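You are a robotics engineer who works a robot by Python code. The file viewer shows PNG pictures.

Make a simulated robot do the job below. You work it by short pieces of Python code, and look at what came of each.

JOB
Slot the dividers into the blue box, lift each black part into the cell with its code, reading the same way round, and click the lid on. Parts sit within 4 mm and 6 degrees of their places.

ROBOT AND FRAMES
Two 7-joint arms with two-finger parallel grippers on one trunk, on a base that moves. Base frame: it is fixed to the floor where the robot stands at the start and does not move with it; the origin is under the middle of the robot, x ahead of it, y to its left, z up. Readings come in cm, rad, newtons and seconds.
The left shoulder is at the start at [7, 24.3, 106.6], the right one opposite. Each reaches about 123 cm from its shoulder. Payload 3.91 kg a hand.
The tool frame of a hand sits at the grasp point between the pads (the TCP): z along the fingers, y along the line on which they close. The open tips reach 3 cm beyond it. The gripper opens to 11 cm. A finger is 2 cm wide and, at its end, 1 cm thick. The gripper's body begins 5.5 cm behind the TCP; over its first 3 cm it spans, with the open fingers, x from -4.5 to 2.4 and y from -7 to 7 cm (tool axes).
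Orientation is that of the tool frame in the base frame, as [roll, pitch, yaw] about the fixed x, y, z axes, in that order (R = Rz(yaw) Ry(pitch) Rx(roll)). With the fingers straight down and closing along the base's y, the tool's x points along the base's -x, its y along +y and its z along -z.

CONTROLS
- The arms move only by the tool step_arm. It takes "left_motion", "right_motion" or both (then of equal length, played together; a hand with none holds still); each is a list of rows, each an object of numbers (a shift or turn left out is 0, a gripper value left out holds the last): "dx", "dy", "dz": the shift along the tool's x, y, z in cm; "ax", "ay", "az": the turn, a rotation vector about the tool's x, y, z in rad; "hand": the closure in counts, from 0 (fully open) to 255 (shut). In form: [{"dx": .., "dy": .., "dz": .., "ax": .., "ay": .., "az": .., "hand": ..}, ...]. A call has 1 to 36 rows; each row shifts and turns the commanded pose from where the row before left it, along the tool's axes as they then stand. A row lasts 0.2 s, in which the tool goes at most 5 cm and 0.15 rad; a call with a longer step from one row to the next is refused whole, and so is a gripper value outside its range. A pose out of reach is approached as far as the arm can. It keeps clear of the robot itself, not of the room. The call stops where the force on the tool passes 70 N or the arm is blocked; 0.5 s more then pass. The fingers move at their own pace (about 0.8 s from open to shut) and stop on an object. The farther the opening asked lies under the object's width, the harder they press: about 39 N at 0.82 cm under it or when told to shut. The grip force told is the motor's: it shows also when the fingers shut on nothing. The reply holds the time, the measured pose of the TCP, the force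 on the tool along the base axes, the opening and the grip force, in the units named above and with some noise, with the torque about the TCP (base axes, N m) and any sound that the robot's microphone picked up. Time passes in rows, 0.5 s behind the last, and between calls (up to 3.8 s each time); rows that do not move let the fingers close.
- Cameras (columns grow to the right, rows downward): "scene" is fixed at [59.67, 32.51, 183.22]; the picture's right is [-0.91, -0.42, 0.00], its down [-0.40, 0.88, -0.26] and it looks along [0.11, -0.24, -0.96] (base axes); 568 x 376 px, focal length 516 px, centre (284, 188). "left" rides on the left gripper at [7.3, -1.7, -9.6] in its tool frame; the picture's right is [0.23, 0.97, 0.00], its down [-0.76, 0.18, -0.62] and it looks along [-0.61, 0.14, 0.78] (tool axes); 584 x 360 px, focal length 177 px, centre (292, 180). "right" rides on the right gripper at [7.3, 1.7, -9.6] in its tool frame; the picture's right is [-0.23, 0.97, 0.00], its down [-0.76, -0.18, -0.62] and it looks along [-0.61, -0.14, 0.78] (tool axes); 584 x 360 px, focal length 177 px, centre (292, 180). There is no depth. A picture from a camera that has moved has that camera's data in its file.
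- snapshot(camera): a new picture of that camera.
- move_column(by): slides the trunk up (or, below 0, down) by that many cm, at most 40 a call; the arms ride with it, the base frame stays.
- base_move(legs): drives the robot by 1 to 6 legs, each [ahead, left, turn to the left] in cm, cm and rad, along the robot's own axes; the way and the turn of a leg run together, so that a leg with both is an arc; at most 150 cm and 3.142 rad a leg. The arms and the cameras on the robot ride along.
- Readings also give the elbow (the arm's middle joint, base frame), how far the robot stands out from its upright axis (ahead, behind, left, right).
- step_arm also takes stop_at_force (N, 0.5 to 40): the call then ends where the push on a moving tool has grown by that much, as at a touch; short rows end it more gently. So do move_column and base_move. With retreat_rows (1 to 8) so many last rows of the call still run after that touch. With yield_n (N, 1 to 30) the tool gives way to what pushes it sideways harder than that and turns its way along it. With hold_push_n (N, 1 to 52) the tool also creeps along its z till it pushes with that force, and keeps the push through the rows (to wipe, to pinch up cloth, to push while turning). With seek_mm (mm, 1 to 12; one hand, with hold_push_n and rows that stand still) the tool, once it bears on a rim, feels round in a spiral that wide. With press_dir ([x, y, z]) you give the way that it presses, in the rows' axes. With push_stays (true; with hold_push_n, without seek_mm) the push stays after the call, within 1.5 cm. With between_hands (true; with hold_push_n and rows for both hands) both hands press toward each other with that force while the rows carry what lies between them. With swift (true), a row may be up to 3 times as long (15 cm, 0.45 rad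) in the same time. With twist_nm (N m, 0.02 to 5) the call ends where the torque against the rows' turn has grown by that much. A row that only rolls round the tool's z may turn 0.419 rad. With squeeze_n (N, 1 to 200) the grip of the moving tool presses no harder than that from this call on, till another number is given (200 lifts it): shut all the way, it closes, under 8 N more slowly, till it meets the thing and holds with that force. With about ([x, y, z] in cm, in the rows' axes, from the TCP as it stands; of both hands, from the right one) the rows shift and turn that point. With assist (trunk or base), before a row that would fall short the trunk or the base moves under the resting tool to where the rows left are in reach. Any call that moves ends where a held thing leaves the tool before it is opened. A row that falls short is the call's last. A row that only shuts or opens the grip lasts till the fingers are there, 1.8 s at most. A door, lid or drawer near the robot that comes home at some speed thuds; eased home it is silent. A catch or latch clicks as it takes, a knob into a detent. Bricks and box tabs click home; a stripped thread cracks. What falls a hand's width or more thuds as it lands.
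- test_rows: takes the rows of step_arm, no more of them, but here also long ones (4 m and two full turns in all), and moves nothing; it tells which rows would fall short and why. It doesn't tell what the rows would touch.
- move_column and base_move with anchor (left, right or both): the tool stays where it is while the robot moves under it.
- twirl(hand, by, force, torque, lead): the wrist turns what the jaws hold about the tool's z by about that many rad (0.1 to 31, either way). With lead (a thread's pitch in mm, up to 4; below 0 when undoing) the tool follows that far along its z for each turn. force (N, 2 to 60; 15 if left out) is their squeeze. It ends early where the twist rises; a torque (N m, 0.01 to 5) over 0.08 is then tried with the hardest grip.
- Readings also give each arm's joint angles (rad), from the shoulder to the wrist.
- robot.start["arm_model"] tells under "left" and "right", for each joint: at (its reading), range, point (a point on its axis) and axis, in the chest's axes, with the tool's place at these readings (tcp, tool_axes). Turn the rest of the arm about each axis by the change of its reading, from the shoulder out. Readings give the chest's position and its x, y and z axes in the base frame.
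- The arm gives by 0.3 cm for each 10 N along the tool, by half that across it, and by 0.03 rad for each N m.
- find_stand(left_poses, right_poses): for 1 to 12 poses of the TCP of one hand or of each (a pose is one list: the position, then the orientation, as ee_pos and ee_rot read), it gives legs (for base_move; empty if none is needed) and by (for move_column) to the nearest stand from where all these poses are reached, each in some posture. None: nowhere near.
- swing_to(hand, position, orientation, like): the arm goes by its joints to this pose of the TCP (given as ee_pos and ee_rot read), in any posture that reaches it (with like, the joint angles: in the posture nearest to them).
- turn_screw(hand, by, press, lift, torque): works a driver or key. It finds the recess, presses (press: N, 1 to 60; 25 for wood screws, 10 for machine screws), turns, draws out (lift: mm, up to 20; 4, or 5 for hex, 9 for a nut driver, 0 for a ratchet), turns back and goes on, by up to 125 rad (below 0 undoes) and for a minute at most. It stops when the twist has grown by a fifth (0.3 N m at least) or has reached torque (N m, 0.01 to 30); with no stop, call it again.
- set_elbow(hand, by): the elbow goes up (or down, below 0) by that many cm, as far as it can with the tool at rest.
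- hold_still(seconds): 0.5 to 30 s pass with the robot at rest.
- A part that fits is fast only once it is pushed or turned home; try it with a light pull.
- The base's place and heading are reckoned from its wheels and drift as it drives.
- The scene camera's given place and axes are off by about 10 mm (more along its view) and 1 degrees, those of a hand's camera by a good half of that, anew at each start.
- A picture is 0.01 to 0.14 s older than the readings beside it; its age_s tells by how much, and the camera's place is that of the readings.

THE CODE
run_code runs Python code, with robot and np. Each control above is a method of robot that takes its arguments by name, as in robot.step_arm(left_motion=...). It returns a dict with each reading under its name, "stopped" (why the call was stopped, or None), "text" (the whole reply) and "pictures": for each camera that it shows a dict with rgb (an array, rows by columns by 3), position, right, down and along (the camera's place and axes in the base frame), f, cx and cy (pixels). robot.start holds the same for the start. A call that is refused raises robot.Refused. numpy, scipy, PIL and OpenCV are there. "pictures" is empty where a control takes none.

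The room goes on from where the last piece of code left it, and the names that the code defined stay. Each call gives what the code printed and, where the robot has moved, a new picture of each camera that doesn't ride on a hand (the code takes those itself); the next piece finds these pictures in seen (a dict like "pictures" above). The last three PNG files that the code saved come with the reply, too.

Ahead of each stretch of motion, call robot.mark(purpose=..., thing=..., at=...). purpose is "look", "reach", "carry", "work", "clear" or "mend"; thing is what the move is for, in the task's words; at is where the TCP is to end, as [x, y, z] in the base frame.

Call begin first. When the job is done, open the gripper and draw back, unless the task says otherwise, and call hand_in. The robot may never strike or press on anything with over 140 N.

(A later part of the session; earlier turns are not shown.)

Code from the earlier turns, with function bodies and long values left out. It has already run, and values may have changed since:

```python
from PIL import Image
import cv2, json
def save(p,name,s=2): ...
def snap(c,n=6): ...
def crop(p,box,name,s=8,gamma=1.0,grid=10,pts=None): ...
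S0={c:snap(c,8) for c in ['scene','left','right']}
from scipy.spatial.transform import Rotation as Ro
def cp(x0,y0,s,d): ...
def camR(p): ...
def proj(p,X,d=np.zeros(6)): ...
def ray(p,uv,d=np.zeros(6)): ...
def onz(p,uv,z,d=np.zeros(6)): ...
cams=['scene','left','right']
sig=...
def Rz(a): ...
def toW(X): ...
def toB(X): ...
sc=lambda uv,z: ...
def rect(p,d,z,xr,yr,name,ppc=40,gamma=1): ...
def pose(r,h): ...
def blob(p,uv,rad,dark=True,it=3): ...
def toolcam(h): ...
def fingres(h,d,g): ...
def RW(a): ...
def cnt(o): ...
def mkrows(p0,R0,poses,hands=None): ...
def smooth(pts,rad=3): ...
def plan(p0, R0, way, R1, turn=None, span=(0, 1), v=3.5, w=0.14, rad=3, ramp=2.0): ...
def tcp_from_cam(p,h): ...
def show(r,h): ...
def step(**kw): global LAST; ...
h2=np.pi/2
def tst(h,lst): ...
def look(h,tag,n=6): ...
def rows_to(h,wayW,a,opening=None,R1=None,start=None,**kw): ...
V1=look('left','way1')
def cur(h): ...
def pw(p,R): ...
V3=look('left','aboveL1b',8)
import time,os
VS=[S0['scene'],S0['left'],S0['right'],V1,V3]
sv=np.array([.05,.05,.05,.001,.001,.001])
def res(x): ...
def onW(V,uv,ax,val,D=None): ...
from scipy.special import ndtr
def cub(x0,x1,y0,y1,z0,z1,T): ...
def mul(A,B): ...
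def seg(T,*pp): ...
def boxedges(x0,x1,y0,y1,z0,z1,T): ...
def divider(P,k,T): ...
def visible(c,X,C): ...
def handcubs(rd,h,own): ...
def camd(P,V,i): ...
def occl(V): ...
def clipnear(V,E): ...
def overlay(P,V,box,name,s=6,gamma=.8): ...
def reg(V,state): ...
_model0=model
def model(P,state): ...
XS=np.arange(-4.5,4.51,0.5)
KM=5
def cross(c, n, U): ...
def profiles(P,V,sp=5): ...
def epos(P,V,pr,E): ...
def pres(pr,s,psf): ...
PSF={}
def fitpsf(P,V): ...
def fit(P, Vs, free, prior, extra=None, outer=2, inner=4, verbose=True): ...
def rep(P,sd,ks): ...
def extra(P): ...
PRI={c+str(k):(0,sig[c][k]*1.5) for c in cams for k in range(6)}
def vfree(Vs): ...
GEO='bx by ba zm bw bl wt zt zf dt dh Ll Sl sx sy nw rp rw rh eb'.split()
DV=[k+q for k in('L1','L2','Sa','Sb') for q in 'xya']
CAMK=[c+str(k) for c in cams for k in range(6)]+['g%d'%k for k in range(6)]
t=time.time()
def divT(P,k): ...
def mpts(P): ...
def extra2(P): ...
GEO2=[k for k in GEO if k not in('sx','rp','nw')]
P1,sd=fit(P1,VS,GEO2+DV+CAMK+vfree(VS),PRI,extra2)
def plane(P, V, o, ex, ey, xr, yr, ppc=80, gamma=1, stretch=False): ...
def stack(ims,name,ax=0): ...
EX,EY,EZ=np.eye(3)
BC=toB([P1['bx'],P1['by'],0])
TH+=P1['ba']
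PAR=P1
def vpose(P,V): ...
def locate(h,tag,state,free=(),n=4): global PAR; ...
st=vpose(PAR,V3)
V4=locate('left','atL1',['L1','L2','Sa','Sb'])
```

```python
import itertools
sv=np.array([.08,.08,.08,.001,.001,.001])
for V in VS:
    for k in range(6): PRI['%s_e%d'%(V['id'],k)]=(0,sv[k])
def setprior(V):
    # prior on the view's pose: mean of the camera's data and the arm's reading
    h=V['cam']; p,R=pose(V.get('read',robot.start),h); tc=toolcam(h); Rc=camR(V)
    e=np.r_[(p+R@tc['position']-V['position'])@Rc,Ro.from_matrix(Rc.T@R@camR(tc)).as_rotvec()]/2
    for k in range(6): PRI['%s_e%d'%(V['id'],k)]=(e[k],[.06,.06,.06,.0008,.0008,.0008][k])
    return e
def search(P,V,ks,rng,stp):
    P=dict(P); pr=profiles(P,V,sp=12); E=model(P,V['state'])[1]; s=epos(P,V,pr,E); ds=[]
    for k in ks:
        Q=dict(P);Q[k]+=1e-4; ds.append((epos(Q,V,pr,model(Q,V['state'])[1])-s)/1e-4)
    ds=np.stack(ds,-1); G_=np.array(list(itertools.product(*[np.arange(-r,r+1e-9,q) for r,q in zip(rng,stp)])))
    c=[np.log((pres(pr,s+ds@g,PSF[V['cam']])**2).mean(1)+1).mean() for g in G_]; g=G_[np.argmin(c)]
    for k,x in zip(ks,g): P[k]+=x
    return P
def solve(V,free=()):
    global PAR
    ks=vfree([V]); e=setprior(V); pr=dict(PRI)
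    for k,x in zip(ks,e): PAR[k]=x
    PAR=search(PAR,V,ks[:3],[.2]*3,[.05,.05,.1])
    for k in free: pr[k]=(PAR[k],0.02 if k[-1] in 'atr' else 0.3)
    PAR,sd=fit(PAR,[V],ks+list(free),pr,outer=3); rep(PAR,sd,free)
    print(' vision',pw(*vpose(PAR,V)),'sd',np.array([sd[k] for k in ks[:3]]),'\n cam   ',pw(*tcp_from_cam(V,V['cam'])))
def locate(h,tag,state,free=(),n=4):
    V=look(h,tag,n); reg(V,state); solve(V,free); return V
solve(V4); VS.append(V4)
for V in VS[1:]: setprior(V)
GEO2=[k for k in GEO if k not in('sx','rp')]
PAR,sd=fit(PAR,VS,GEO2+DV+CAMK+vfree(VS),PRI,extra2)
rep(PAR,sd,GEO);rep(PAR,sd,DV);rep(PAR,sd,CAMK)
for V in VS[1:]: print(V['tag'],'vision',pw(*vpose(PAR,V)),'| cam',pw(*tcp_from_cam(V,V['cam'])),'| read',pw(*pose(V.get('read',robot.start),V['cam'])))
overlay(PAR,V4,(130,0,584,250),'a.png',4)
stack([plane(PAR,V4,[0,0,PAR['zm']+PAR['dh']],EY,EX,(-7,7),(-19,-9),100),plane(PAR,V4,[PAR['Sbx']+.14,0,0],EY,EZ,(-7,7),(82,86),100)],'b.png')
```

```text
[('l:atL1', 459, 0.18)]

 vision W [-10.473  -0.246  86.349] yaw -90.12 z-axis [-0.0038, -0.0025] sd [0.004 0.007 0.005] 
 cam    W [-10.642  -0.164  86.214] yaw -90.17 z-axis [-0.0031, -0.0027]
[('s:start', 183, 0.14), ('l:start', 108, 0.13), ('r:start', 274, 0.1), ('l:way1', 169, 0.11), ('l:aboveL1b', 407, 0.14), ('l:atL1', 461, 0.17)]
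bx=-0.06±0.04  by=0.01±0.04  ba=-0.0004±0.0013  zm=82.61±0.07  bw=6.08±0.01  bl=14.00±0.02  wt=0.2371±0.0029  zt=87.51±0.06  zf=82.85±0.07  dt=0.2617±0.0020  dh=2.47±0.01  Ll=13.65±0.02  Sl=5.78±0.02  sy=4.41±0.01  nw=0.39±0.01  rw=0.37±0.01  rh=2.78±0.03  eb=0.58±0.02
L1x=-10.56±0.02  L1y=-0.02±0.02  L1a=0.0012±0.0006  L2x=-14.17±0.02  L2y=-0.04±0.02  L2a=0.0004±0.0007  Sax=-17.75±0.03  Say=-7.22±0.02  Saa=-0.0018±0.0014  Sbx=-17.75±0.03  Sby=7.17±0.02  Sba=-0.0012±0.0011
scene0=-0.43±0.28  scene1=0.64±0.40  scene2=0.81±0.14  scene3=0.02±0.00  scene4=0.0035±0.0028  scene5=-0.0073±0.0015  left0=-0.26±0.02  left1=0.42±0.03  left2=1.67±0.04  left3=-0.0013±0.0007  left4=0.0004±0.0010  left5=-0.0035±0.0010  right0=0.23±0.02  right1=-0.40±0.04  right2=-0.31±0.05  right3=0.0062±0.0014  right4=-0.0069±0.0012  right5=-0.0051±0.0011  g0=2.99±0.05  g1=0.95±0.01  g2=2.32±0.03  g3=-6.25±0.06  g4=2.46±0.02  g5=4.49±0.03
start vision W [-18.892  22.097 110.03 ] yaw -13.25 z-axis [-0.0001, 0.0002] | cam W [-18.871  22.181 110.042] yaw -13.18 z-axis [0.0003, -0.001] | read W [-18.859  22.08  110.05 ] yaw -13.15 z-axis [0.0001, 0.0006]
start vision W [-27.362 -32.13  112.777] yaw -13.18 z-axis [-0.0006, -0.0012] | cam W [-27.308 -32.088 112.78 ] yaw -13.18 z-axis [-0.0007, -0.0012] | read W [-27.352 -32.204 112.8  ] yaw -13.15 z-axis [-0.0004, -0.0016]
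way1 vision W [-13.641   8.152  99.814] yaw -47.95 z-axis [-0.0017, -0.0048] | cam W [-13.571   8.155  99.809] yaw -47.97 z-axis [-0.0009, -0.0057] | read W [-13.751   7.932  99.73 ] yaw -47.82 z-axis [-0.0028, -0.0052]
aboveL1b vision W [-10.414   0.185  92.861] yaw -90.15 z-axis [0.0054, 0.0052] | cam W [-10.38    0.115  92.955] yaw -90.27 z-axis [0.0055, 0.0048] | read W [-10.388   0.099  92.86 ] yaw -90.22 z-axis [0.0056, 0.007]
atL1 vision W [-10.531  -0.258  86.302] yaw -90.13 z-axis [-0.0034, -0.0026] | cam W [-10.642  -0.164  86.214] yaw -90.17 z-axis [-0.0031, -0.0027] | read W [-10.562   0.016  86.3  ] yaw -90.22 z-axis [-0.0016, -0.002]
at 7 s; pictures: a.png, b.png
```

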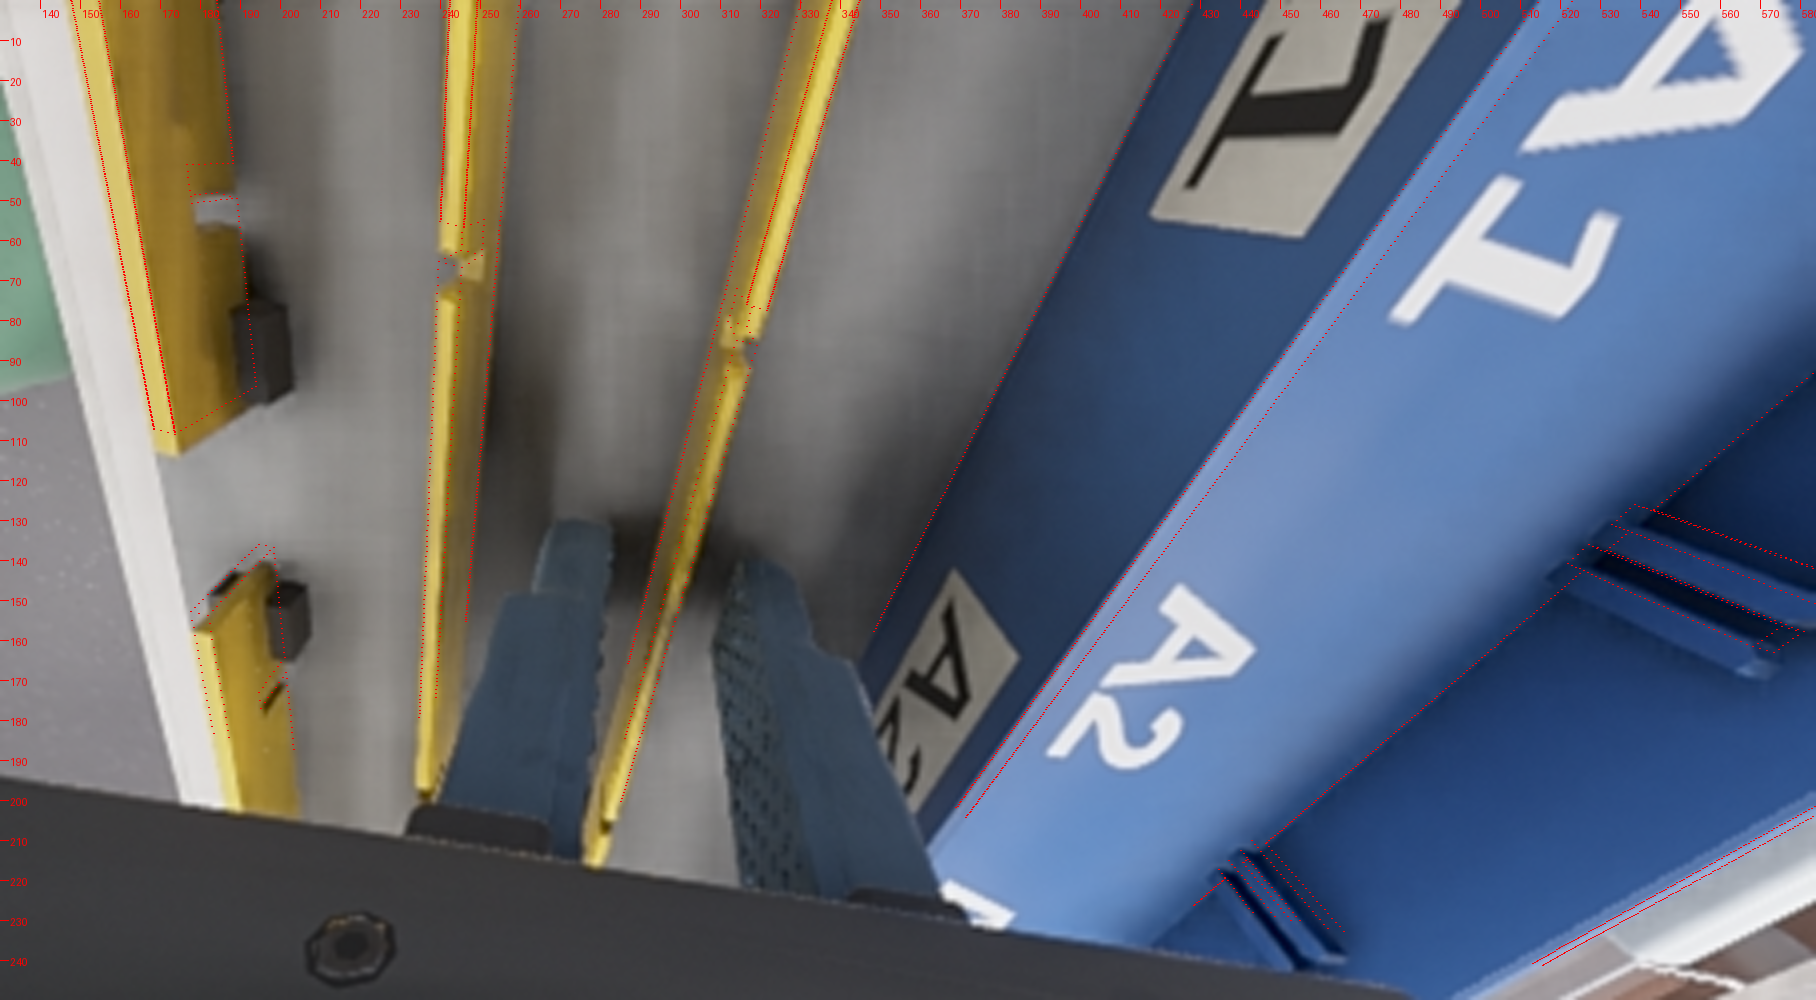

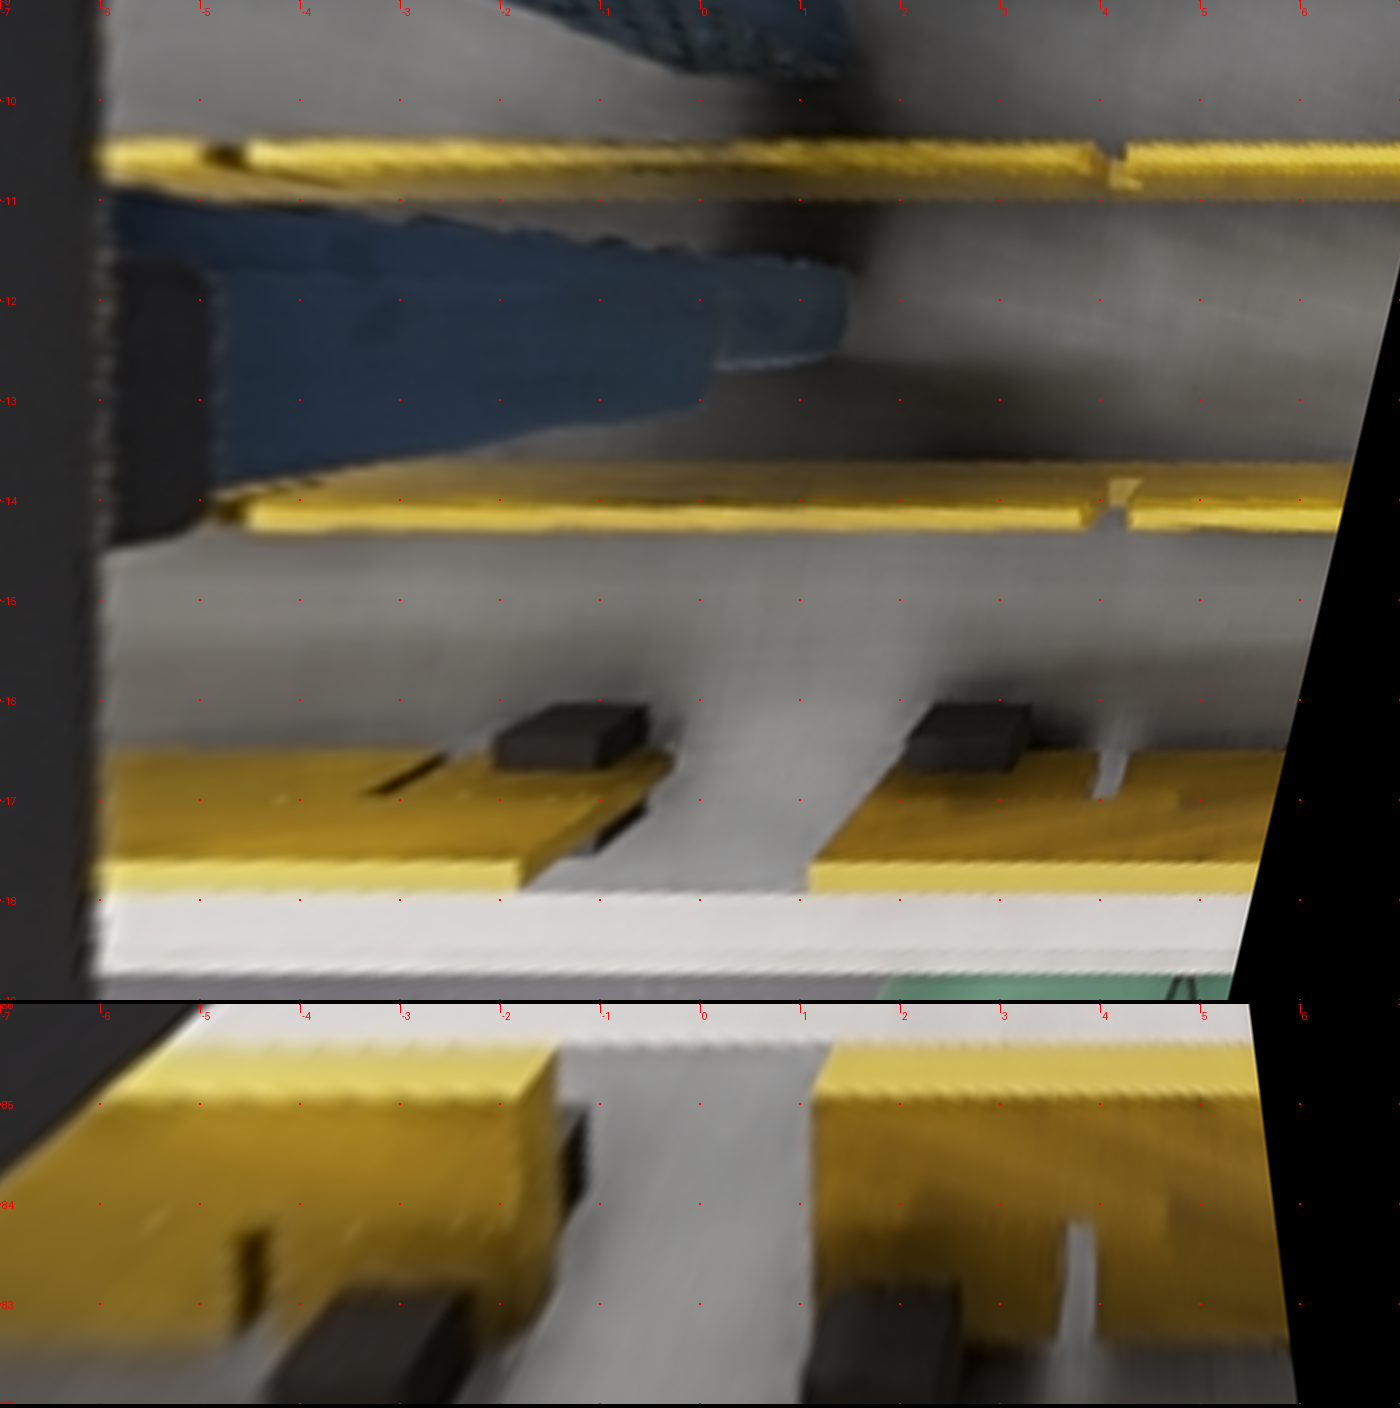

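```python
from scipy.ndimage import map_coordinates, gaussian_filter
def search(P,V,ks,rng,stp):
    P=dict(P); C,E=model(P,V['state']); d=camd(P,V,0); cc,_=ray(V,(0,0),d); H,W=V['rgb'].shape[:2]
    Ln=np.linalg.norm(E[:,1]-E[:,0],axis=1); n=np.where(Ln>4,Ln/0.4,np.maximum(3,Ln/0.15)).astype(int)
    J=np.repeat(np.arange(len(E)),n); T=np.concatenate([(np.arange(k)+.5)/k for k in n])
    X=lambda E,J,T: E[J,0]+T[:,None]*(E[J,1]-E[J,0])
    uv=proj(V,X(E,J,T),d); m=((X(E,J,T)-cc)@V['along']>3)&(uv[:,0]>6)&(uv[:,0]<W-6)&(uv[:,1]>6)&(uv[:,1]<H-6); J,T=J[m],T[m]
    m=visible(cc,X(E,J,T),C+occl(V)); J,T=J[m],T[m]; uv=proj(V,X(E,J,T),d); t=proj(V,X(E,J,T+1e-3),d)-uv; t/=np.linalg.norm(t,axis=1)[:,None]; nx,ny=-t[:,1],t[:,0]
    du=[]
    for k in ks:
        Q=dict(P);Q[k]+=1e-4; du.append((proj(V,X(model(Q,V['state'])[1],J,T),camd(Q,V,0))-uv)/1e-4)
    du=np.stack(du,-1); I=np.log(V['rgb']+20)
    gx=gaussian_filter(I,(.7,.7,0),order=(0,1,0)); gy=gaussian_filter(I,(.7,.7,0),order=(1,0,0)); A,B,Cc=(gx*gx).sum(2),(gx*gy).sum(2),(gy*gy).sum(2)
    G_=np.array(list(itertools.product(*[np.arange(-r,r+1e-9,q) for r,q in zip(rng,stp)]))); c=[]
    for g in G_:
        q=(uv+du@g-.5)[:,::-1].T; f=lambda M: map_coordinates(M,q,order=1)
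        e=f(A)*nx*nx+2*f(B)*nx*ny+f(Cc)*ny*ny; c.append(np.log(1+np.maximum(e,0)/0.01).mean())
    g=G_[np.argmax(c)]
    for k,x in zip(ks,g): P[k]+=x
    return P
def solve(V,free=()):
    global PAR
    ks=vfree([V]); e=setprior(V); pr=dict(PRI)
    for k,x in zip(ks,e): PAR[k]=x
    PAR=search(PAR,V,ks[:3],[.28]*3,[.04,.04,.07])
    for k in free: pr[k]=(PAR[k],0.02 if k[-1] in 'atr' else 0.3)
    PAR,sd=fit(PAR,[V],ks+list(free),pr,outer=3); rep(PAR,sd,free)
    print(' vision',pw(*vpose(PAR,V)),'sd',np.array([sd[k] for k in ks[:3]]),'\n cam   ',pw(*tcp_from_cam(V,V['cam'])))
solve(V4)
PAR.update(nw=.34,rw=.44,rh=2.9)
PAR,sd=fit(PAR,VS,[k for k in GEO if k!='sx']+DV+CAMK+vfree(VS),PRI,extra2,outer=3)
rep(PAR,sd,GEO);rep(PAR,sd,DV);rep(PAR,sd,CAMK)
def rebase():
    global BC,TH
    BC=toB([PAR['bx'],PAR['by'],0]); TH+=PAR['ba']; PAR.update(bx=0.,by=0.,ba=0.); print('BC',BC,'TH',TH)
rebase()
for V in VS[1:]: print(V['tag'],'vision',pw(*vpose(PAR,V)),'| cam',pw(*tcp_from_cam(V,V['cam'])),'| read',pw(*pose(V.get('read',robot.start),V['cam'])))
overlay(PAR,V4,(130,0,584,250),'a.png',4)
stack([plane(PAR,V4,[0,0,PAR['zm']+PAR['dh']],EY,EX,(-7,7),(-19,-9),100),plane(PAR,V4,[PAR['Sbx']+.14,0,0],EY,EZ,(-7,7),(82,86),100)],'b.png')
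```

```text
[('l:atL1', 484, 0.17)]

 vision W [-10.529   0.079  86.302] yaw -90.09 z-axis [-0.0035, -0.0023] sd [0.003 0.005 0.003] 
 cam    W [-10.642  -0.164  86.214] yaw -90.17 z-axis [-0.0031, -0.0027]
[('s:start', 190, 0.14), ('l:start', 110, 0.13), ('r:start', 276, 0.1), ('l:way1', 176, 0.11), ('l:aboveL1b', 401, 0.14), ('l:atL1', 483, 0.16)]
bx=-0.06±0.04  by=-0.05±0.04  ba=-0.0008±0.0013  zm=82.62±0.07  bw=6.08±0.01  bl=13.99±0.02  wt=0.2373±0.0029  zt=87.52±0.06  zf=82.86±0.07  dt=0.2601±0.0020  dh=2.47±0.01  Ll=13.65±0.02  Sl=5.77±0.01  sy=4.39±0.01  nw=0.33±0.01  rp=0.60±0.02  rw=0.43±0.01  rh=2.77±0.02  eb=0.57±0.02
L1x=-10.56±0.02  L1y=-0.04±0.02  L1a=0.0012±0.0006  L2x=-14.17±0.02  L2y=-0.05±0.02  L2a=0.0004±0.0006  Sax=-17.75±0.03  Say=-7.23±0.02  Saa=-0.0026±0.0013  Sbx=-17.75±0.03  Sby=7.16±0.02  Sba=-0.0010±0.0011
scene0=-0.45±0.27  scene1=0.54±0.40  scene2=0.86±0.14  scene3=0.0176±0.0040  scene4=0.0038±0.0028  scene5=-0.0071±0.0015  left0=-0.26±0.02  left1=0.42±0.03  left2=1.67±0.04  left3=-0.0016±0.0007  left4=0.0002±0.0010  left5=-0.0032±0.0010  right0=0.24±0.02  right1=-0.40±0.04  right2=-0.31±0.05  right3=0.0058±0.0014  right4=-0.0071±0.0012  right5=-0.0049±0.0011  g0=2.99±0.05  g1=0.95±0.01  g2=2.32±0.03  g3=-6.25±0.06  g4=2.46±0.02  g5=4.49±0.03
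BC [82.003 24.226  0.   ] TH 0.22930402085910156
start vision W [-18.844  22.087 110.031] yaw -13.21 z-axis [-0.0001, -0.0001] | cam W [-18.83   22.221 110.042] yaw -13.14 z-axis [0.0003, -0.001] | read W [-18.817  22.12  110.05 ] yaw -13.10 z-axis [0.0001, 0.0006]
start vision W [-27.284 -32.124 112.769] yaw -13.13 z-axis [-0.0006, -0.0012] | cam W [-27.224 -32.054 112.78 ] yaw -13.13 z-axis [-0.0006, -0.0012] | read W [-27.269 -32.17  112.8  ] yaw -13.10 z-axis [-0.0004, -0.0016]
way1 vision W [-13.585   8.135  99.811] yaw -47.90 z-axis [-0.0015, -0.0051] | cam W [-13.518   8.199  99.809] yaw -47.92 z-axis [-0.0009, -0.0057] | read W [-13.698   7.976  99.73 ] yaw -47.78 z-axis [-0.0028, -0.0052]
aboveL1b vision W [-10.358   0.136  92.865] yaw -90.13 z-axis [0.0057, 0.0052] | cam W [-10.321   0.161  92.955] yaw -90.23 z-axis [0.0055, 0.0048] | read W [-10.33    0.146  92.86 ] yaw -90.18 z-axis [0.0056, 0.007]
atL1 vision W [-10.471   0.024  86.307] yaw -90.07 z-axis [-0.0034, -0.0021] | cam W [-10.584  -0.118  86.214] yaw -90.12 z-axis [-0.0031, -0.0027] | read W [-10.503   0.063  86.3  ] yaw -90.18 z-axis [-0.0016, -0.002]
at 7 s; pictures: a.png, b.png
```

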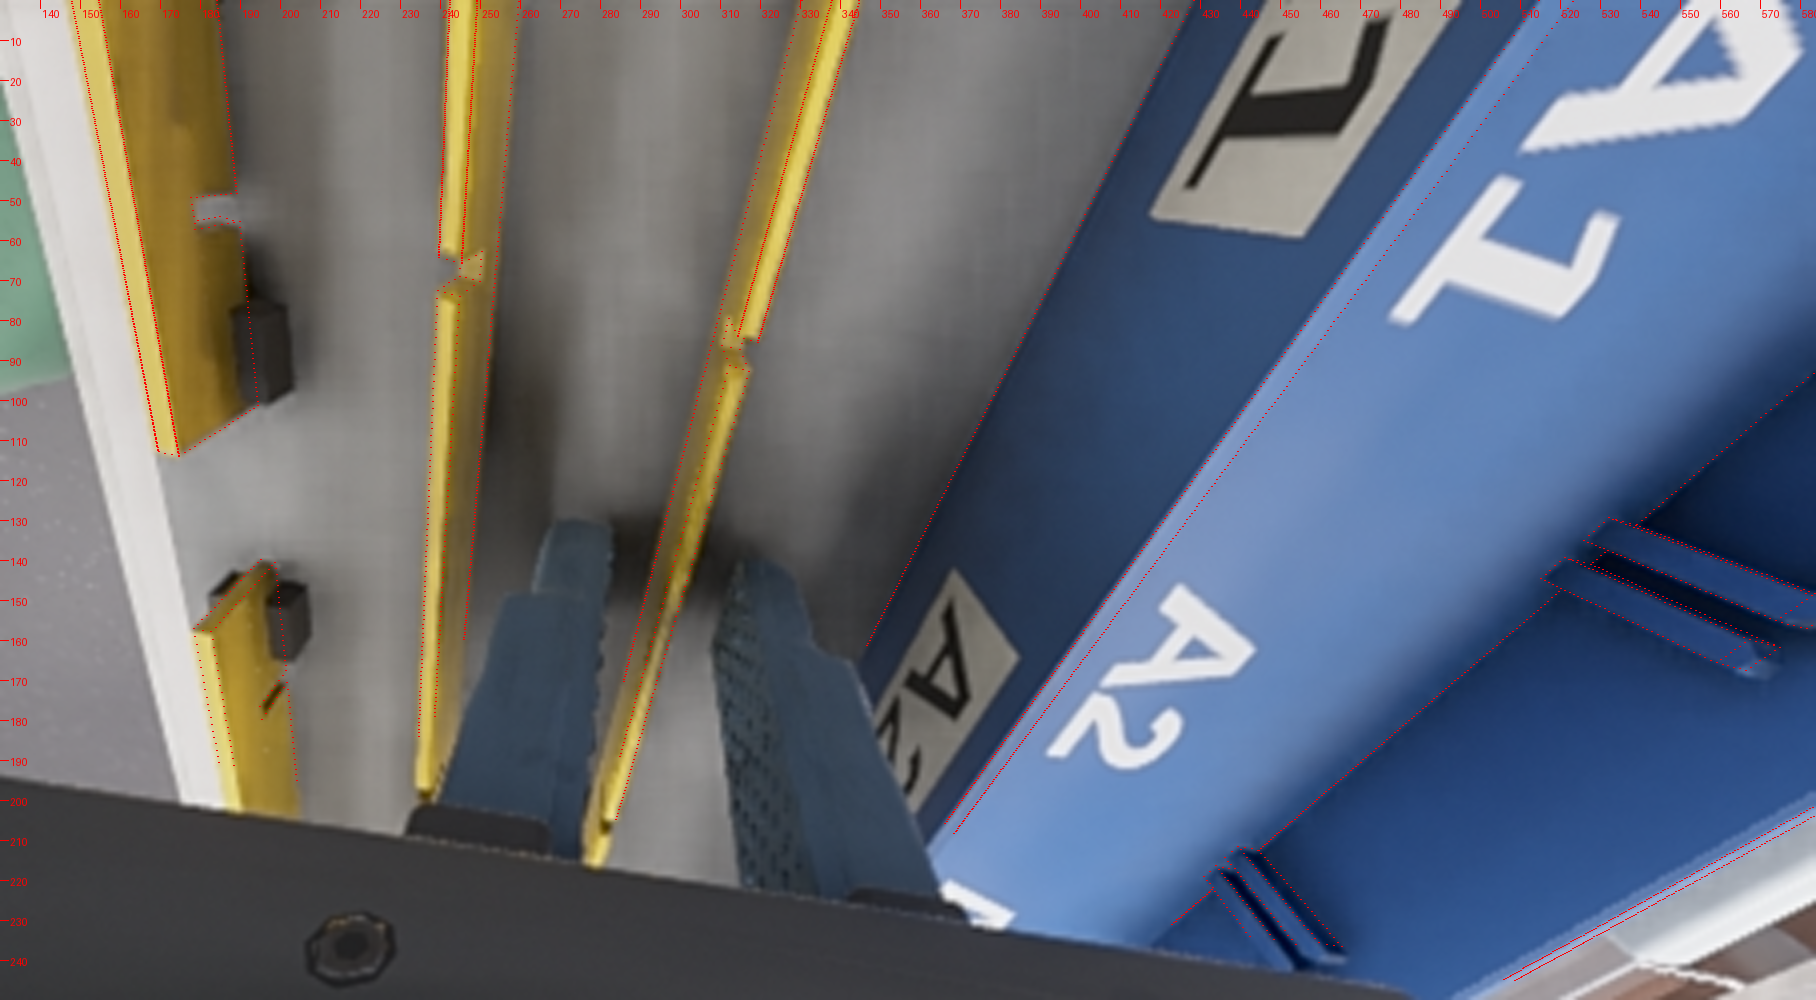

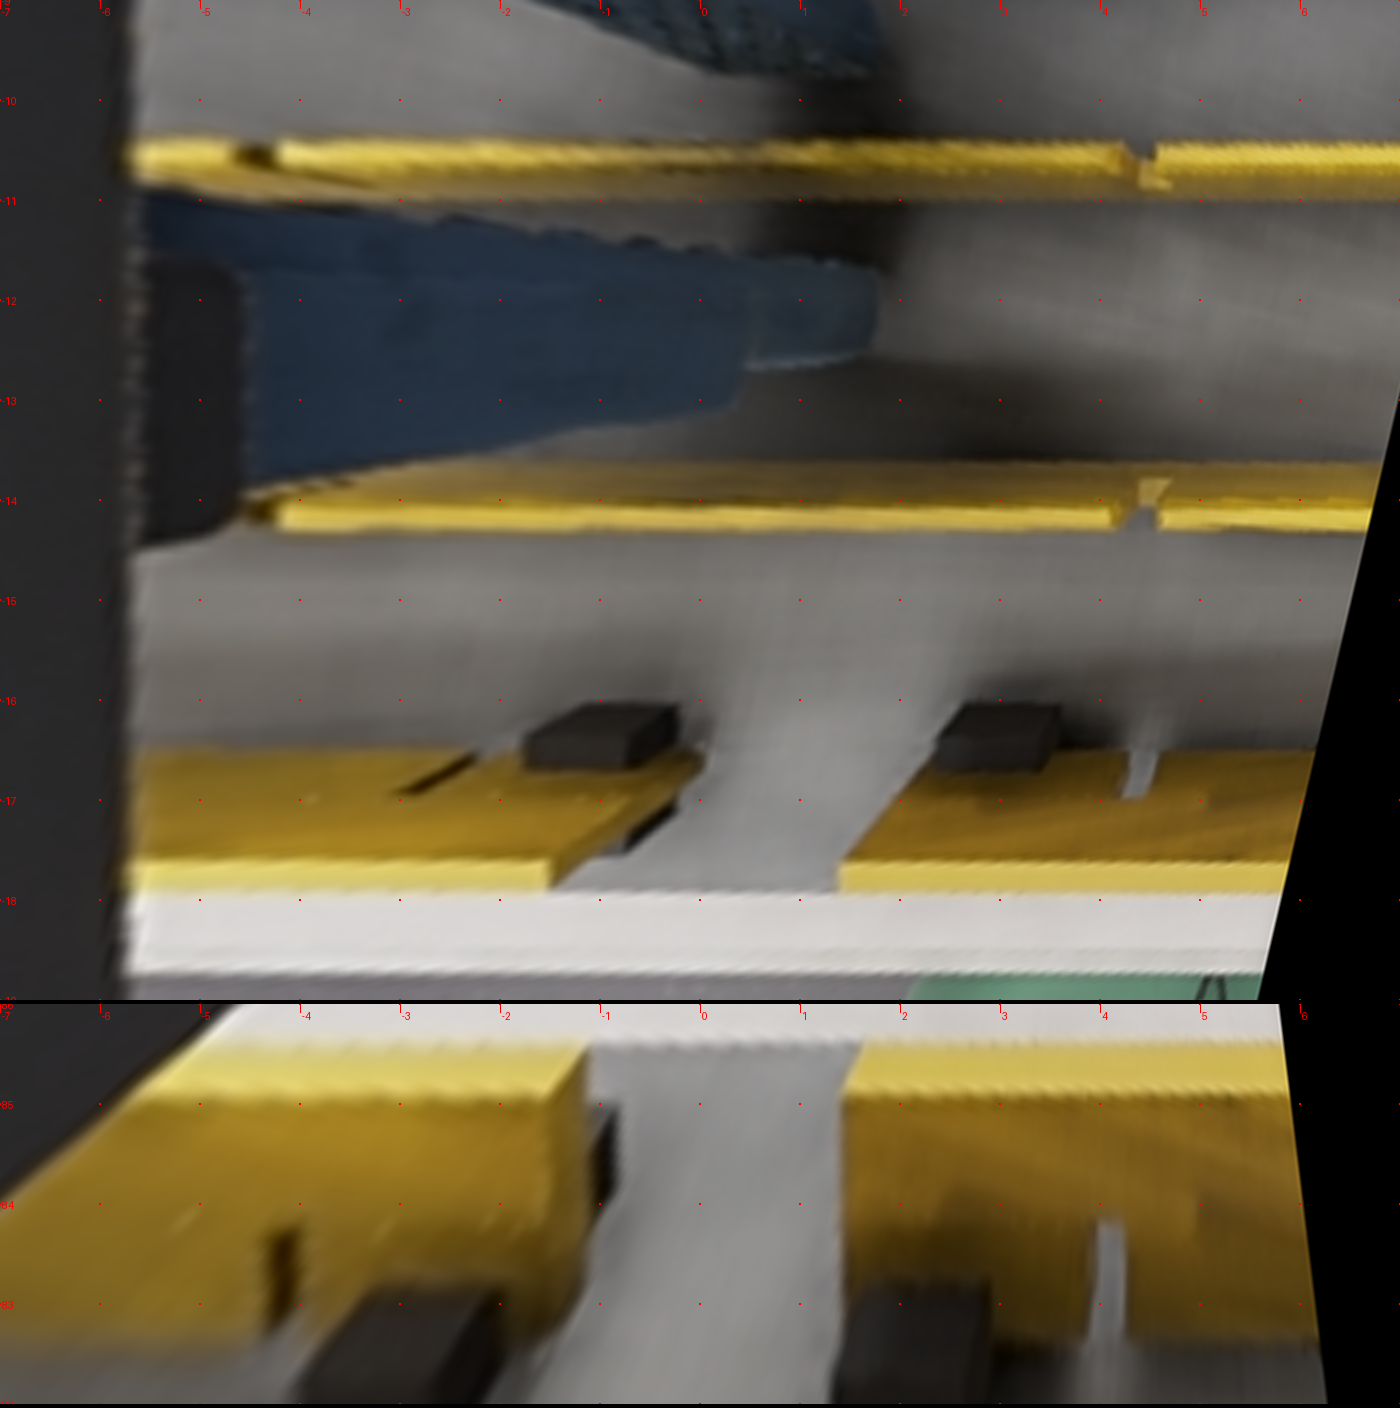

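```python
ALL=['L1','L2','Sa','Sb']
r=step(left_motion=[dict(dy=-0.07,hand=255),{},{}])
V5=locate('left','gripL1',ALL,free=['L1x','L1a','L1r'])
overlay(PAR,V5,(130,0,584,250),'a.png',4)
```

```text
left W [-10.641  -0.131  86.26 ] yaw -90.18 z-axis W [-0.0016, -0.002] F_W [-0.062 -0.704 -0.5  ] T_W [ 0.013 -0.034  0.04 ] open 0.2 grip 38.8 stopped None t 7.5
{'left_mean force': [-0.19, -0.23, -0.27], 'right_mean force': [-0.14, 0.13, 0.06], "left joints allow a turn about the tool's z of": [2.618, -3.316]}
gripL1 cam-derived TCP minus reading [-0.005 -0.046  0.043] [-0.002, 0.0007, 0.0003]
[('l:gripL1', 507, 0.14)]
L1x=-10.58±0.01  L1a=0.0027±0.0010  L1r=0.0036±0.0019
 vision W [-10.601  -0.054  86.19 ] yaw -90.08 z-axis [-0.004, -0.0021] sd [0.003 0.005 0.003] 
 cam    W [-10.657  -0.175  86.303] yaw -90.16 z-axis [-0.0027, -0.0038]
at 8 s; pictures: scene, a.png
```

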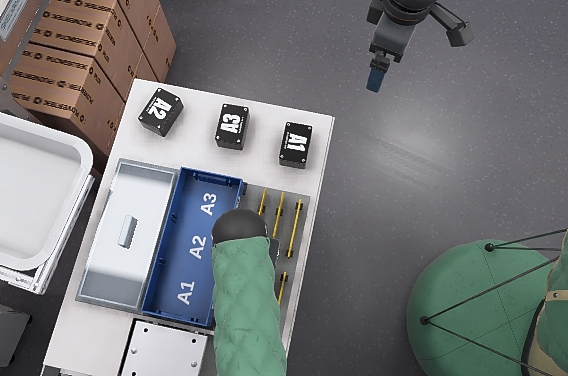

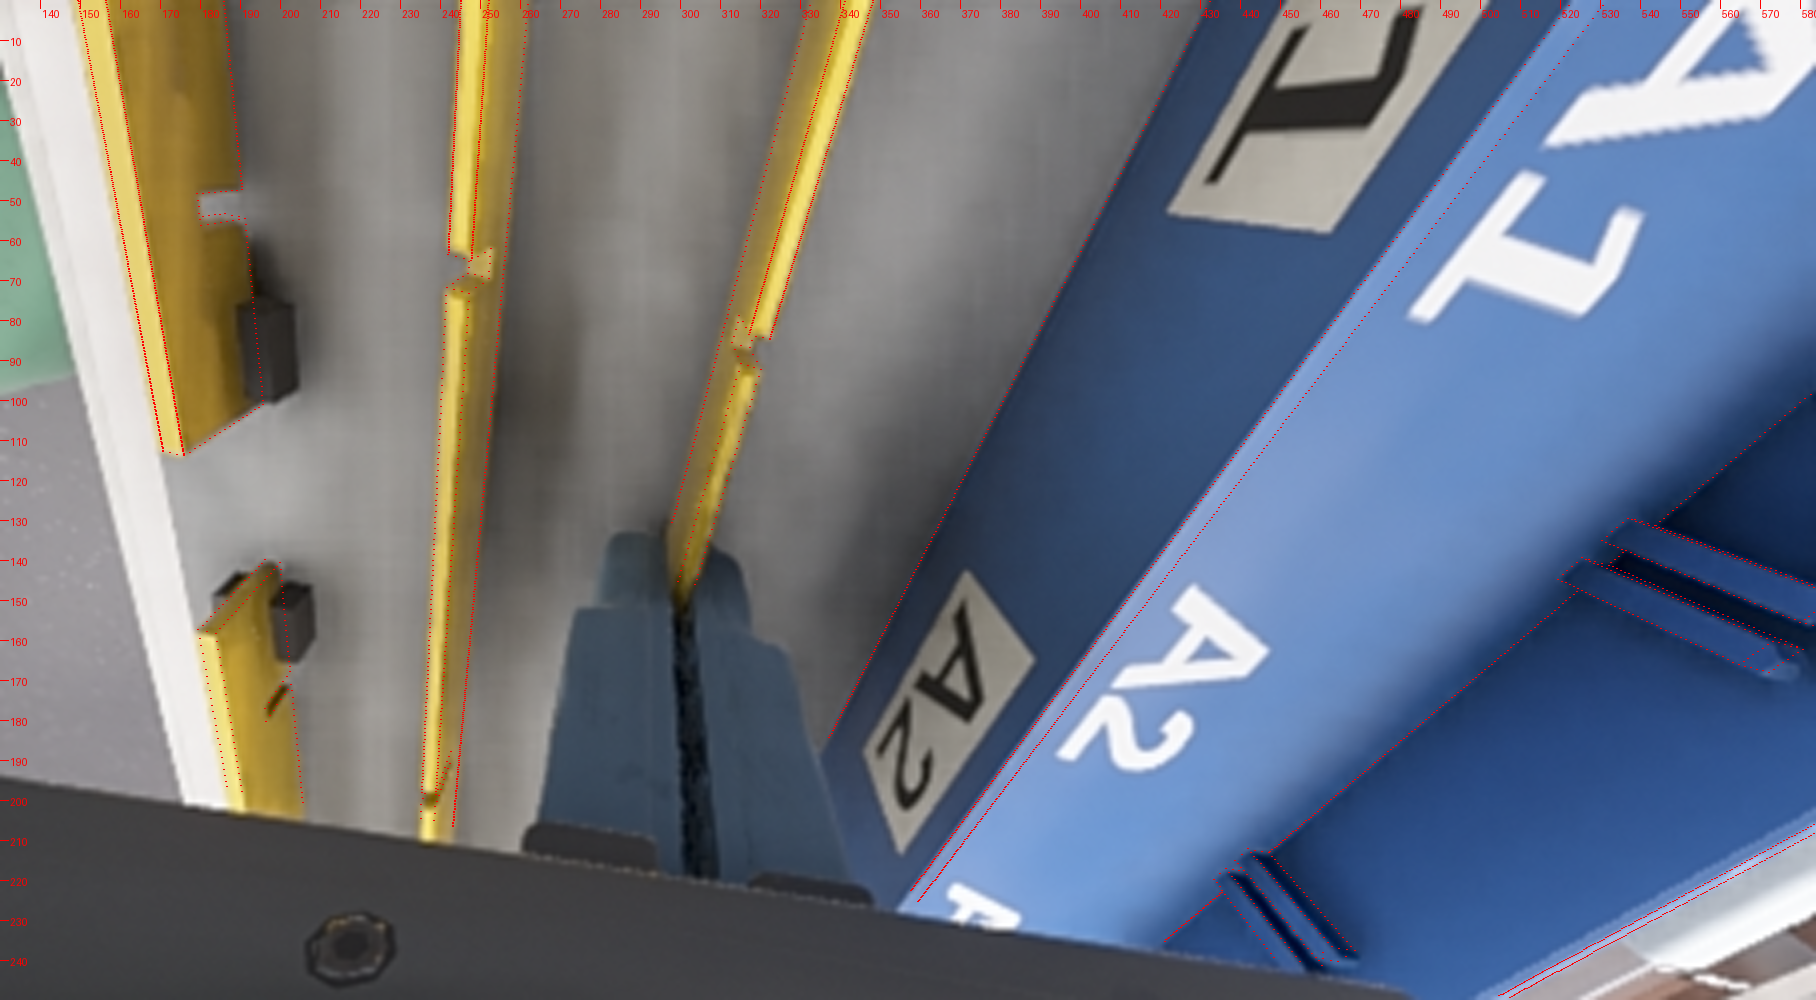

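```python
def inv(T): return (-T[1].T@T[0],T[1].T)
def setdiv(P,k,T):
    p=toW(T[0]); M=Rz(-TH)@T[1]; a=np.arctan2(M[1,0]-M[0,1],M[0,0]+M[1,1]); e=Ro.from_matrix(Rz(-a)@M).as_rotvec()
    P.update({k+'x':p[0],k+'y':p[1],k+'z':p[2]-P['zm'],k+'a':a,k+'t':e[0],k+'r':e[1]})
def pdiv(k): print(' %s: x %.3f y %.3f bottom z %.2f yaw %.4f pitch %.4f roll %.4f'%(k,PAR[k+'x'],PAR[k+'y'],PAR['zm']+PAR[k+'z'],PAR[k+'a'],PAR[k+'t'],PAR[k+'r']))
PAR0=dict(PAR)
PAR['L1a']=0.0012
GR=mul(inv(vpose(PAR,V5)),divT(PAR,'L1')); print(GR)
def locate_held(h,tag,k,n=4):
    global PAR
    V=look(h,tag,n); reg(V,[q for q in ALL if q!=k])
    ks=vfree([V]); e=setprior(V)
    for q,x in zip(ks,e): PAR[q]=x
    # mask the held divider
    _,E=divider(PAR,k,mul(vpose(PAR,V),GR)); E,ok=clipnear(V,np.array(E)); uv=proj(V,E[ok].reshape(-1,3),camd(PAR,V,0))
    m=np.zeros(V['rgb'].shape[:2],np.uint8); cv2.fillConvexPoly(m,cv2.convexHull(uv.astype(np.int32)),1); V['mask']=cv2.dilate(m,np.ones((7,7),np.uint8))>0
    solve(V); setdiv(PAR,k,mul(vpose(PAR,V),GR)); pdiv(k); V['state']=tuple(ALL); del V['mask']; return V
def target(x,y,zb,a): return mul((toB([x,y,zb]),Rz(TH+a)),inv(GR))
tp,tR=target(3.08,0,88.0,0); w=toW(tp); print(w)
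robot.mark(purpose='carry',thing='first long divider',at=target(3.08,0,PAR['zf'],0)[0].tolist())
st=vpose(PAR,V5); s=toW(st[0])
r=step(left_motion=rows_to('left',[[s[0],s[1],93.3],[w[0],w[1],93.3],w],0,R1=tR,start=st,v=3,rad=2.5)+[{},{}])
V6=locate_held('left','overfar','L1')
overlay(PAR,V6,(60,0,520,250),'a.png',4)
R6=look('right','overfar'); reg(R6,ALL); solve(R6); overlay(PAR,R6,(380,40,584,205),'b.png',8)
```

```text
(array([0.026, 0.038, 3.574]), array([[ 0.003,  1.   , -0.002],
       [ 1.   , -0.003, -0.   ],
       [-0.   , -0.002, -1.   ]]))
[ 3.043 -0.018 91.574]
left W [ 3.153  0.059 91.71 ] yaw -90.18 z-axis W [-0.0004, 0.0] F_W [ 0.549  0.591 -0.1  ] T_W [ 0.027 -0.017  0.02 ] open 0.2 grip 39.1 stopped None t 9.8
{'left_mean force': [-0.02, -0.32, -0.61], 'right_mean force': [0.25, -0.17, 0.21], "left joints allow a turn about the tool's z of": [2.443, -3.665]}
overfar cam-derived TCP minus reading [-0.019 -0.034  0.019] [0.0002, -0.0004, 0.0002]
[('l:overfar', 377, 0.17)]

 vision W [ 3.031  0.189 91.606] yaw -90.18 z-axis [0.0018, 0.0006] sd [0.004 0.009 0.008] 
 cam    W [ 3.127  0.03  91.729] yaw -90.16 z-axis [0.0, 0.0001]
 L1: x 3.076 y 0.217 bottom z 88.03 yaw -0.0004 pitch 0.0027 roll -0.0023
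overfar cam-derived TCP minus reading [0.028 0.081 0.102] [0.0006, 0.0013, 0.0002]
[('r:overfar', 218, 0.13)]

 vision W [-27.321 -32.172 112.755] yaw -13.13 z-axis [-0.0013, -0.0012] sd [0.032 0.033 0.034] 
 cam    W [-27.285 -32.103 112.812] yaw -13.09 z-axis [-0.0015, -0.0006]
at 10 s; pictures: scene, a.png, b.png
```

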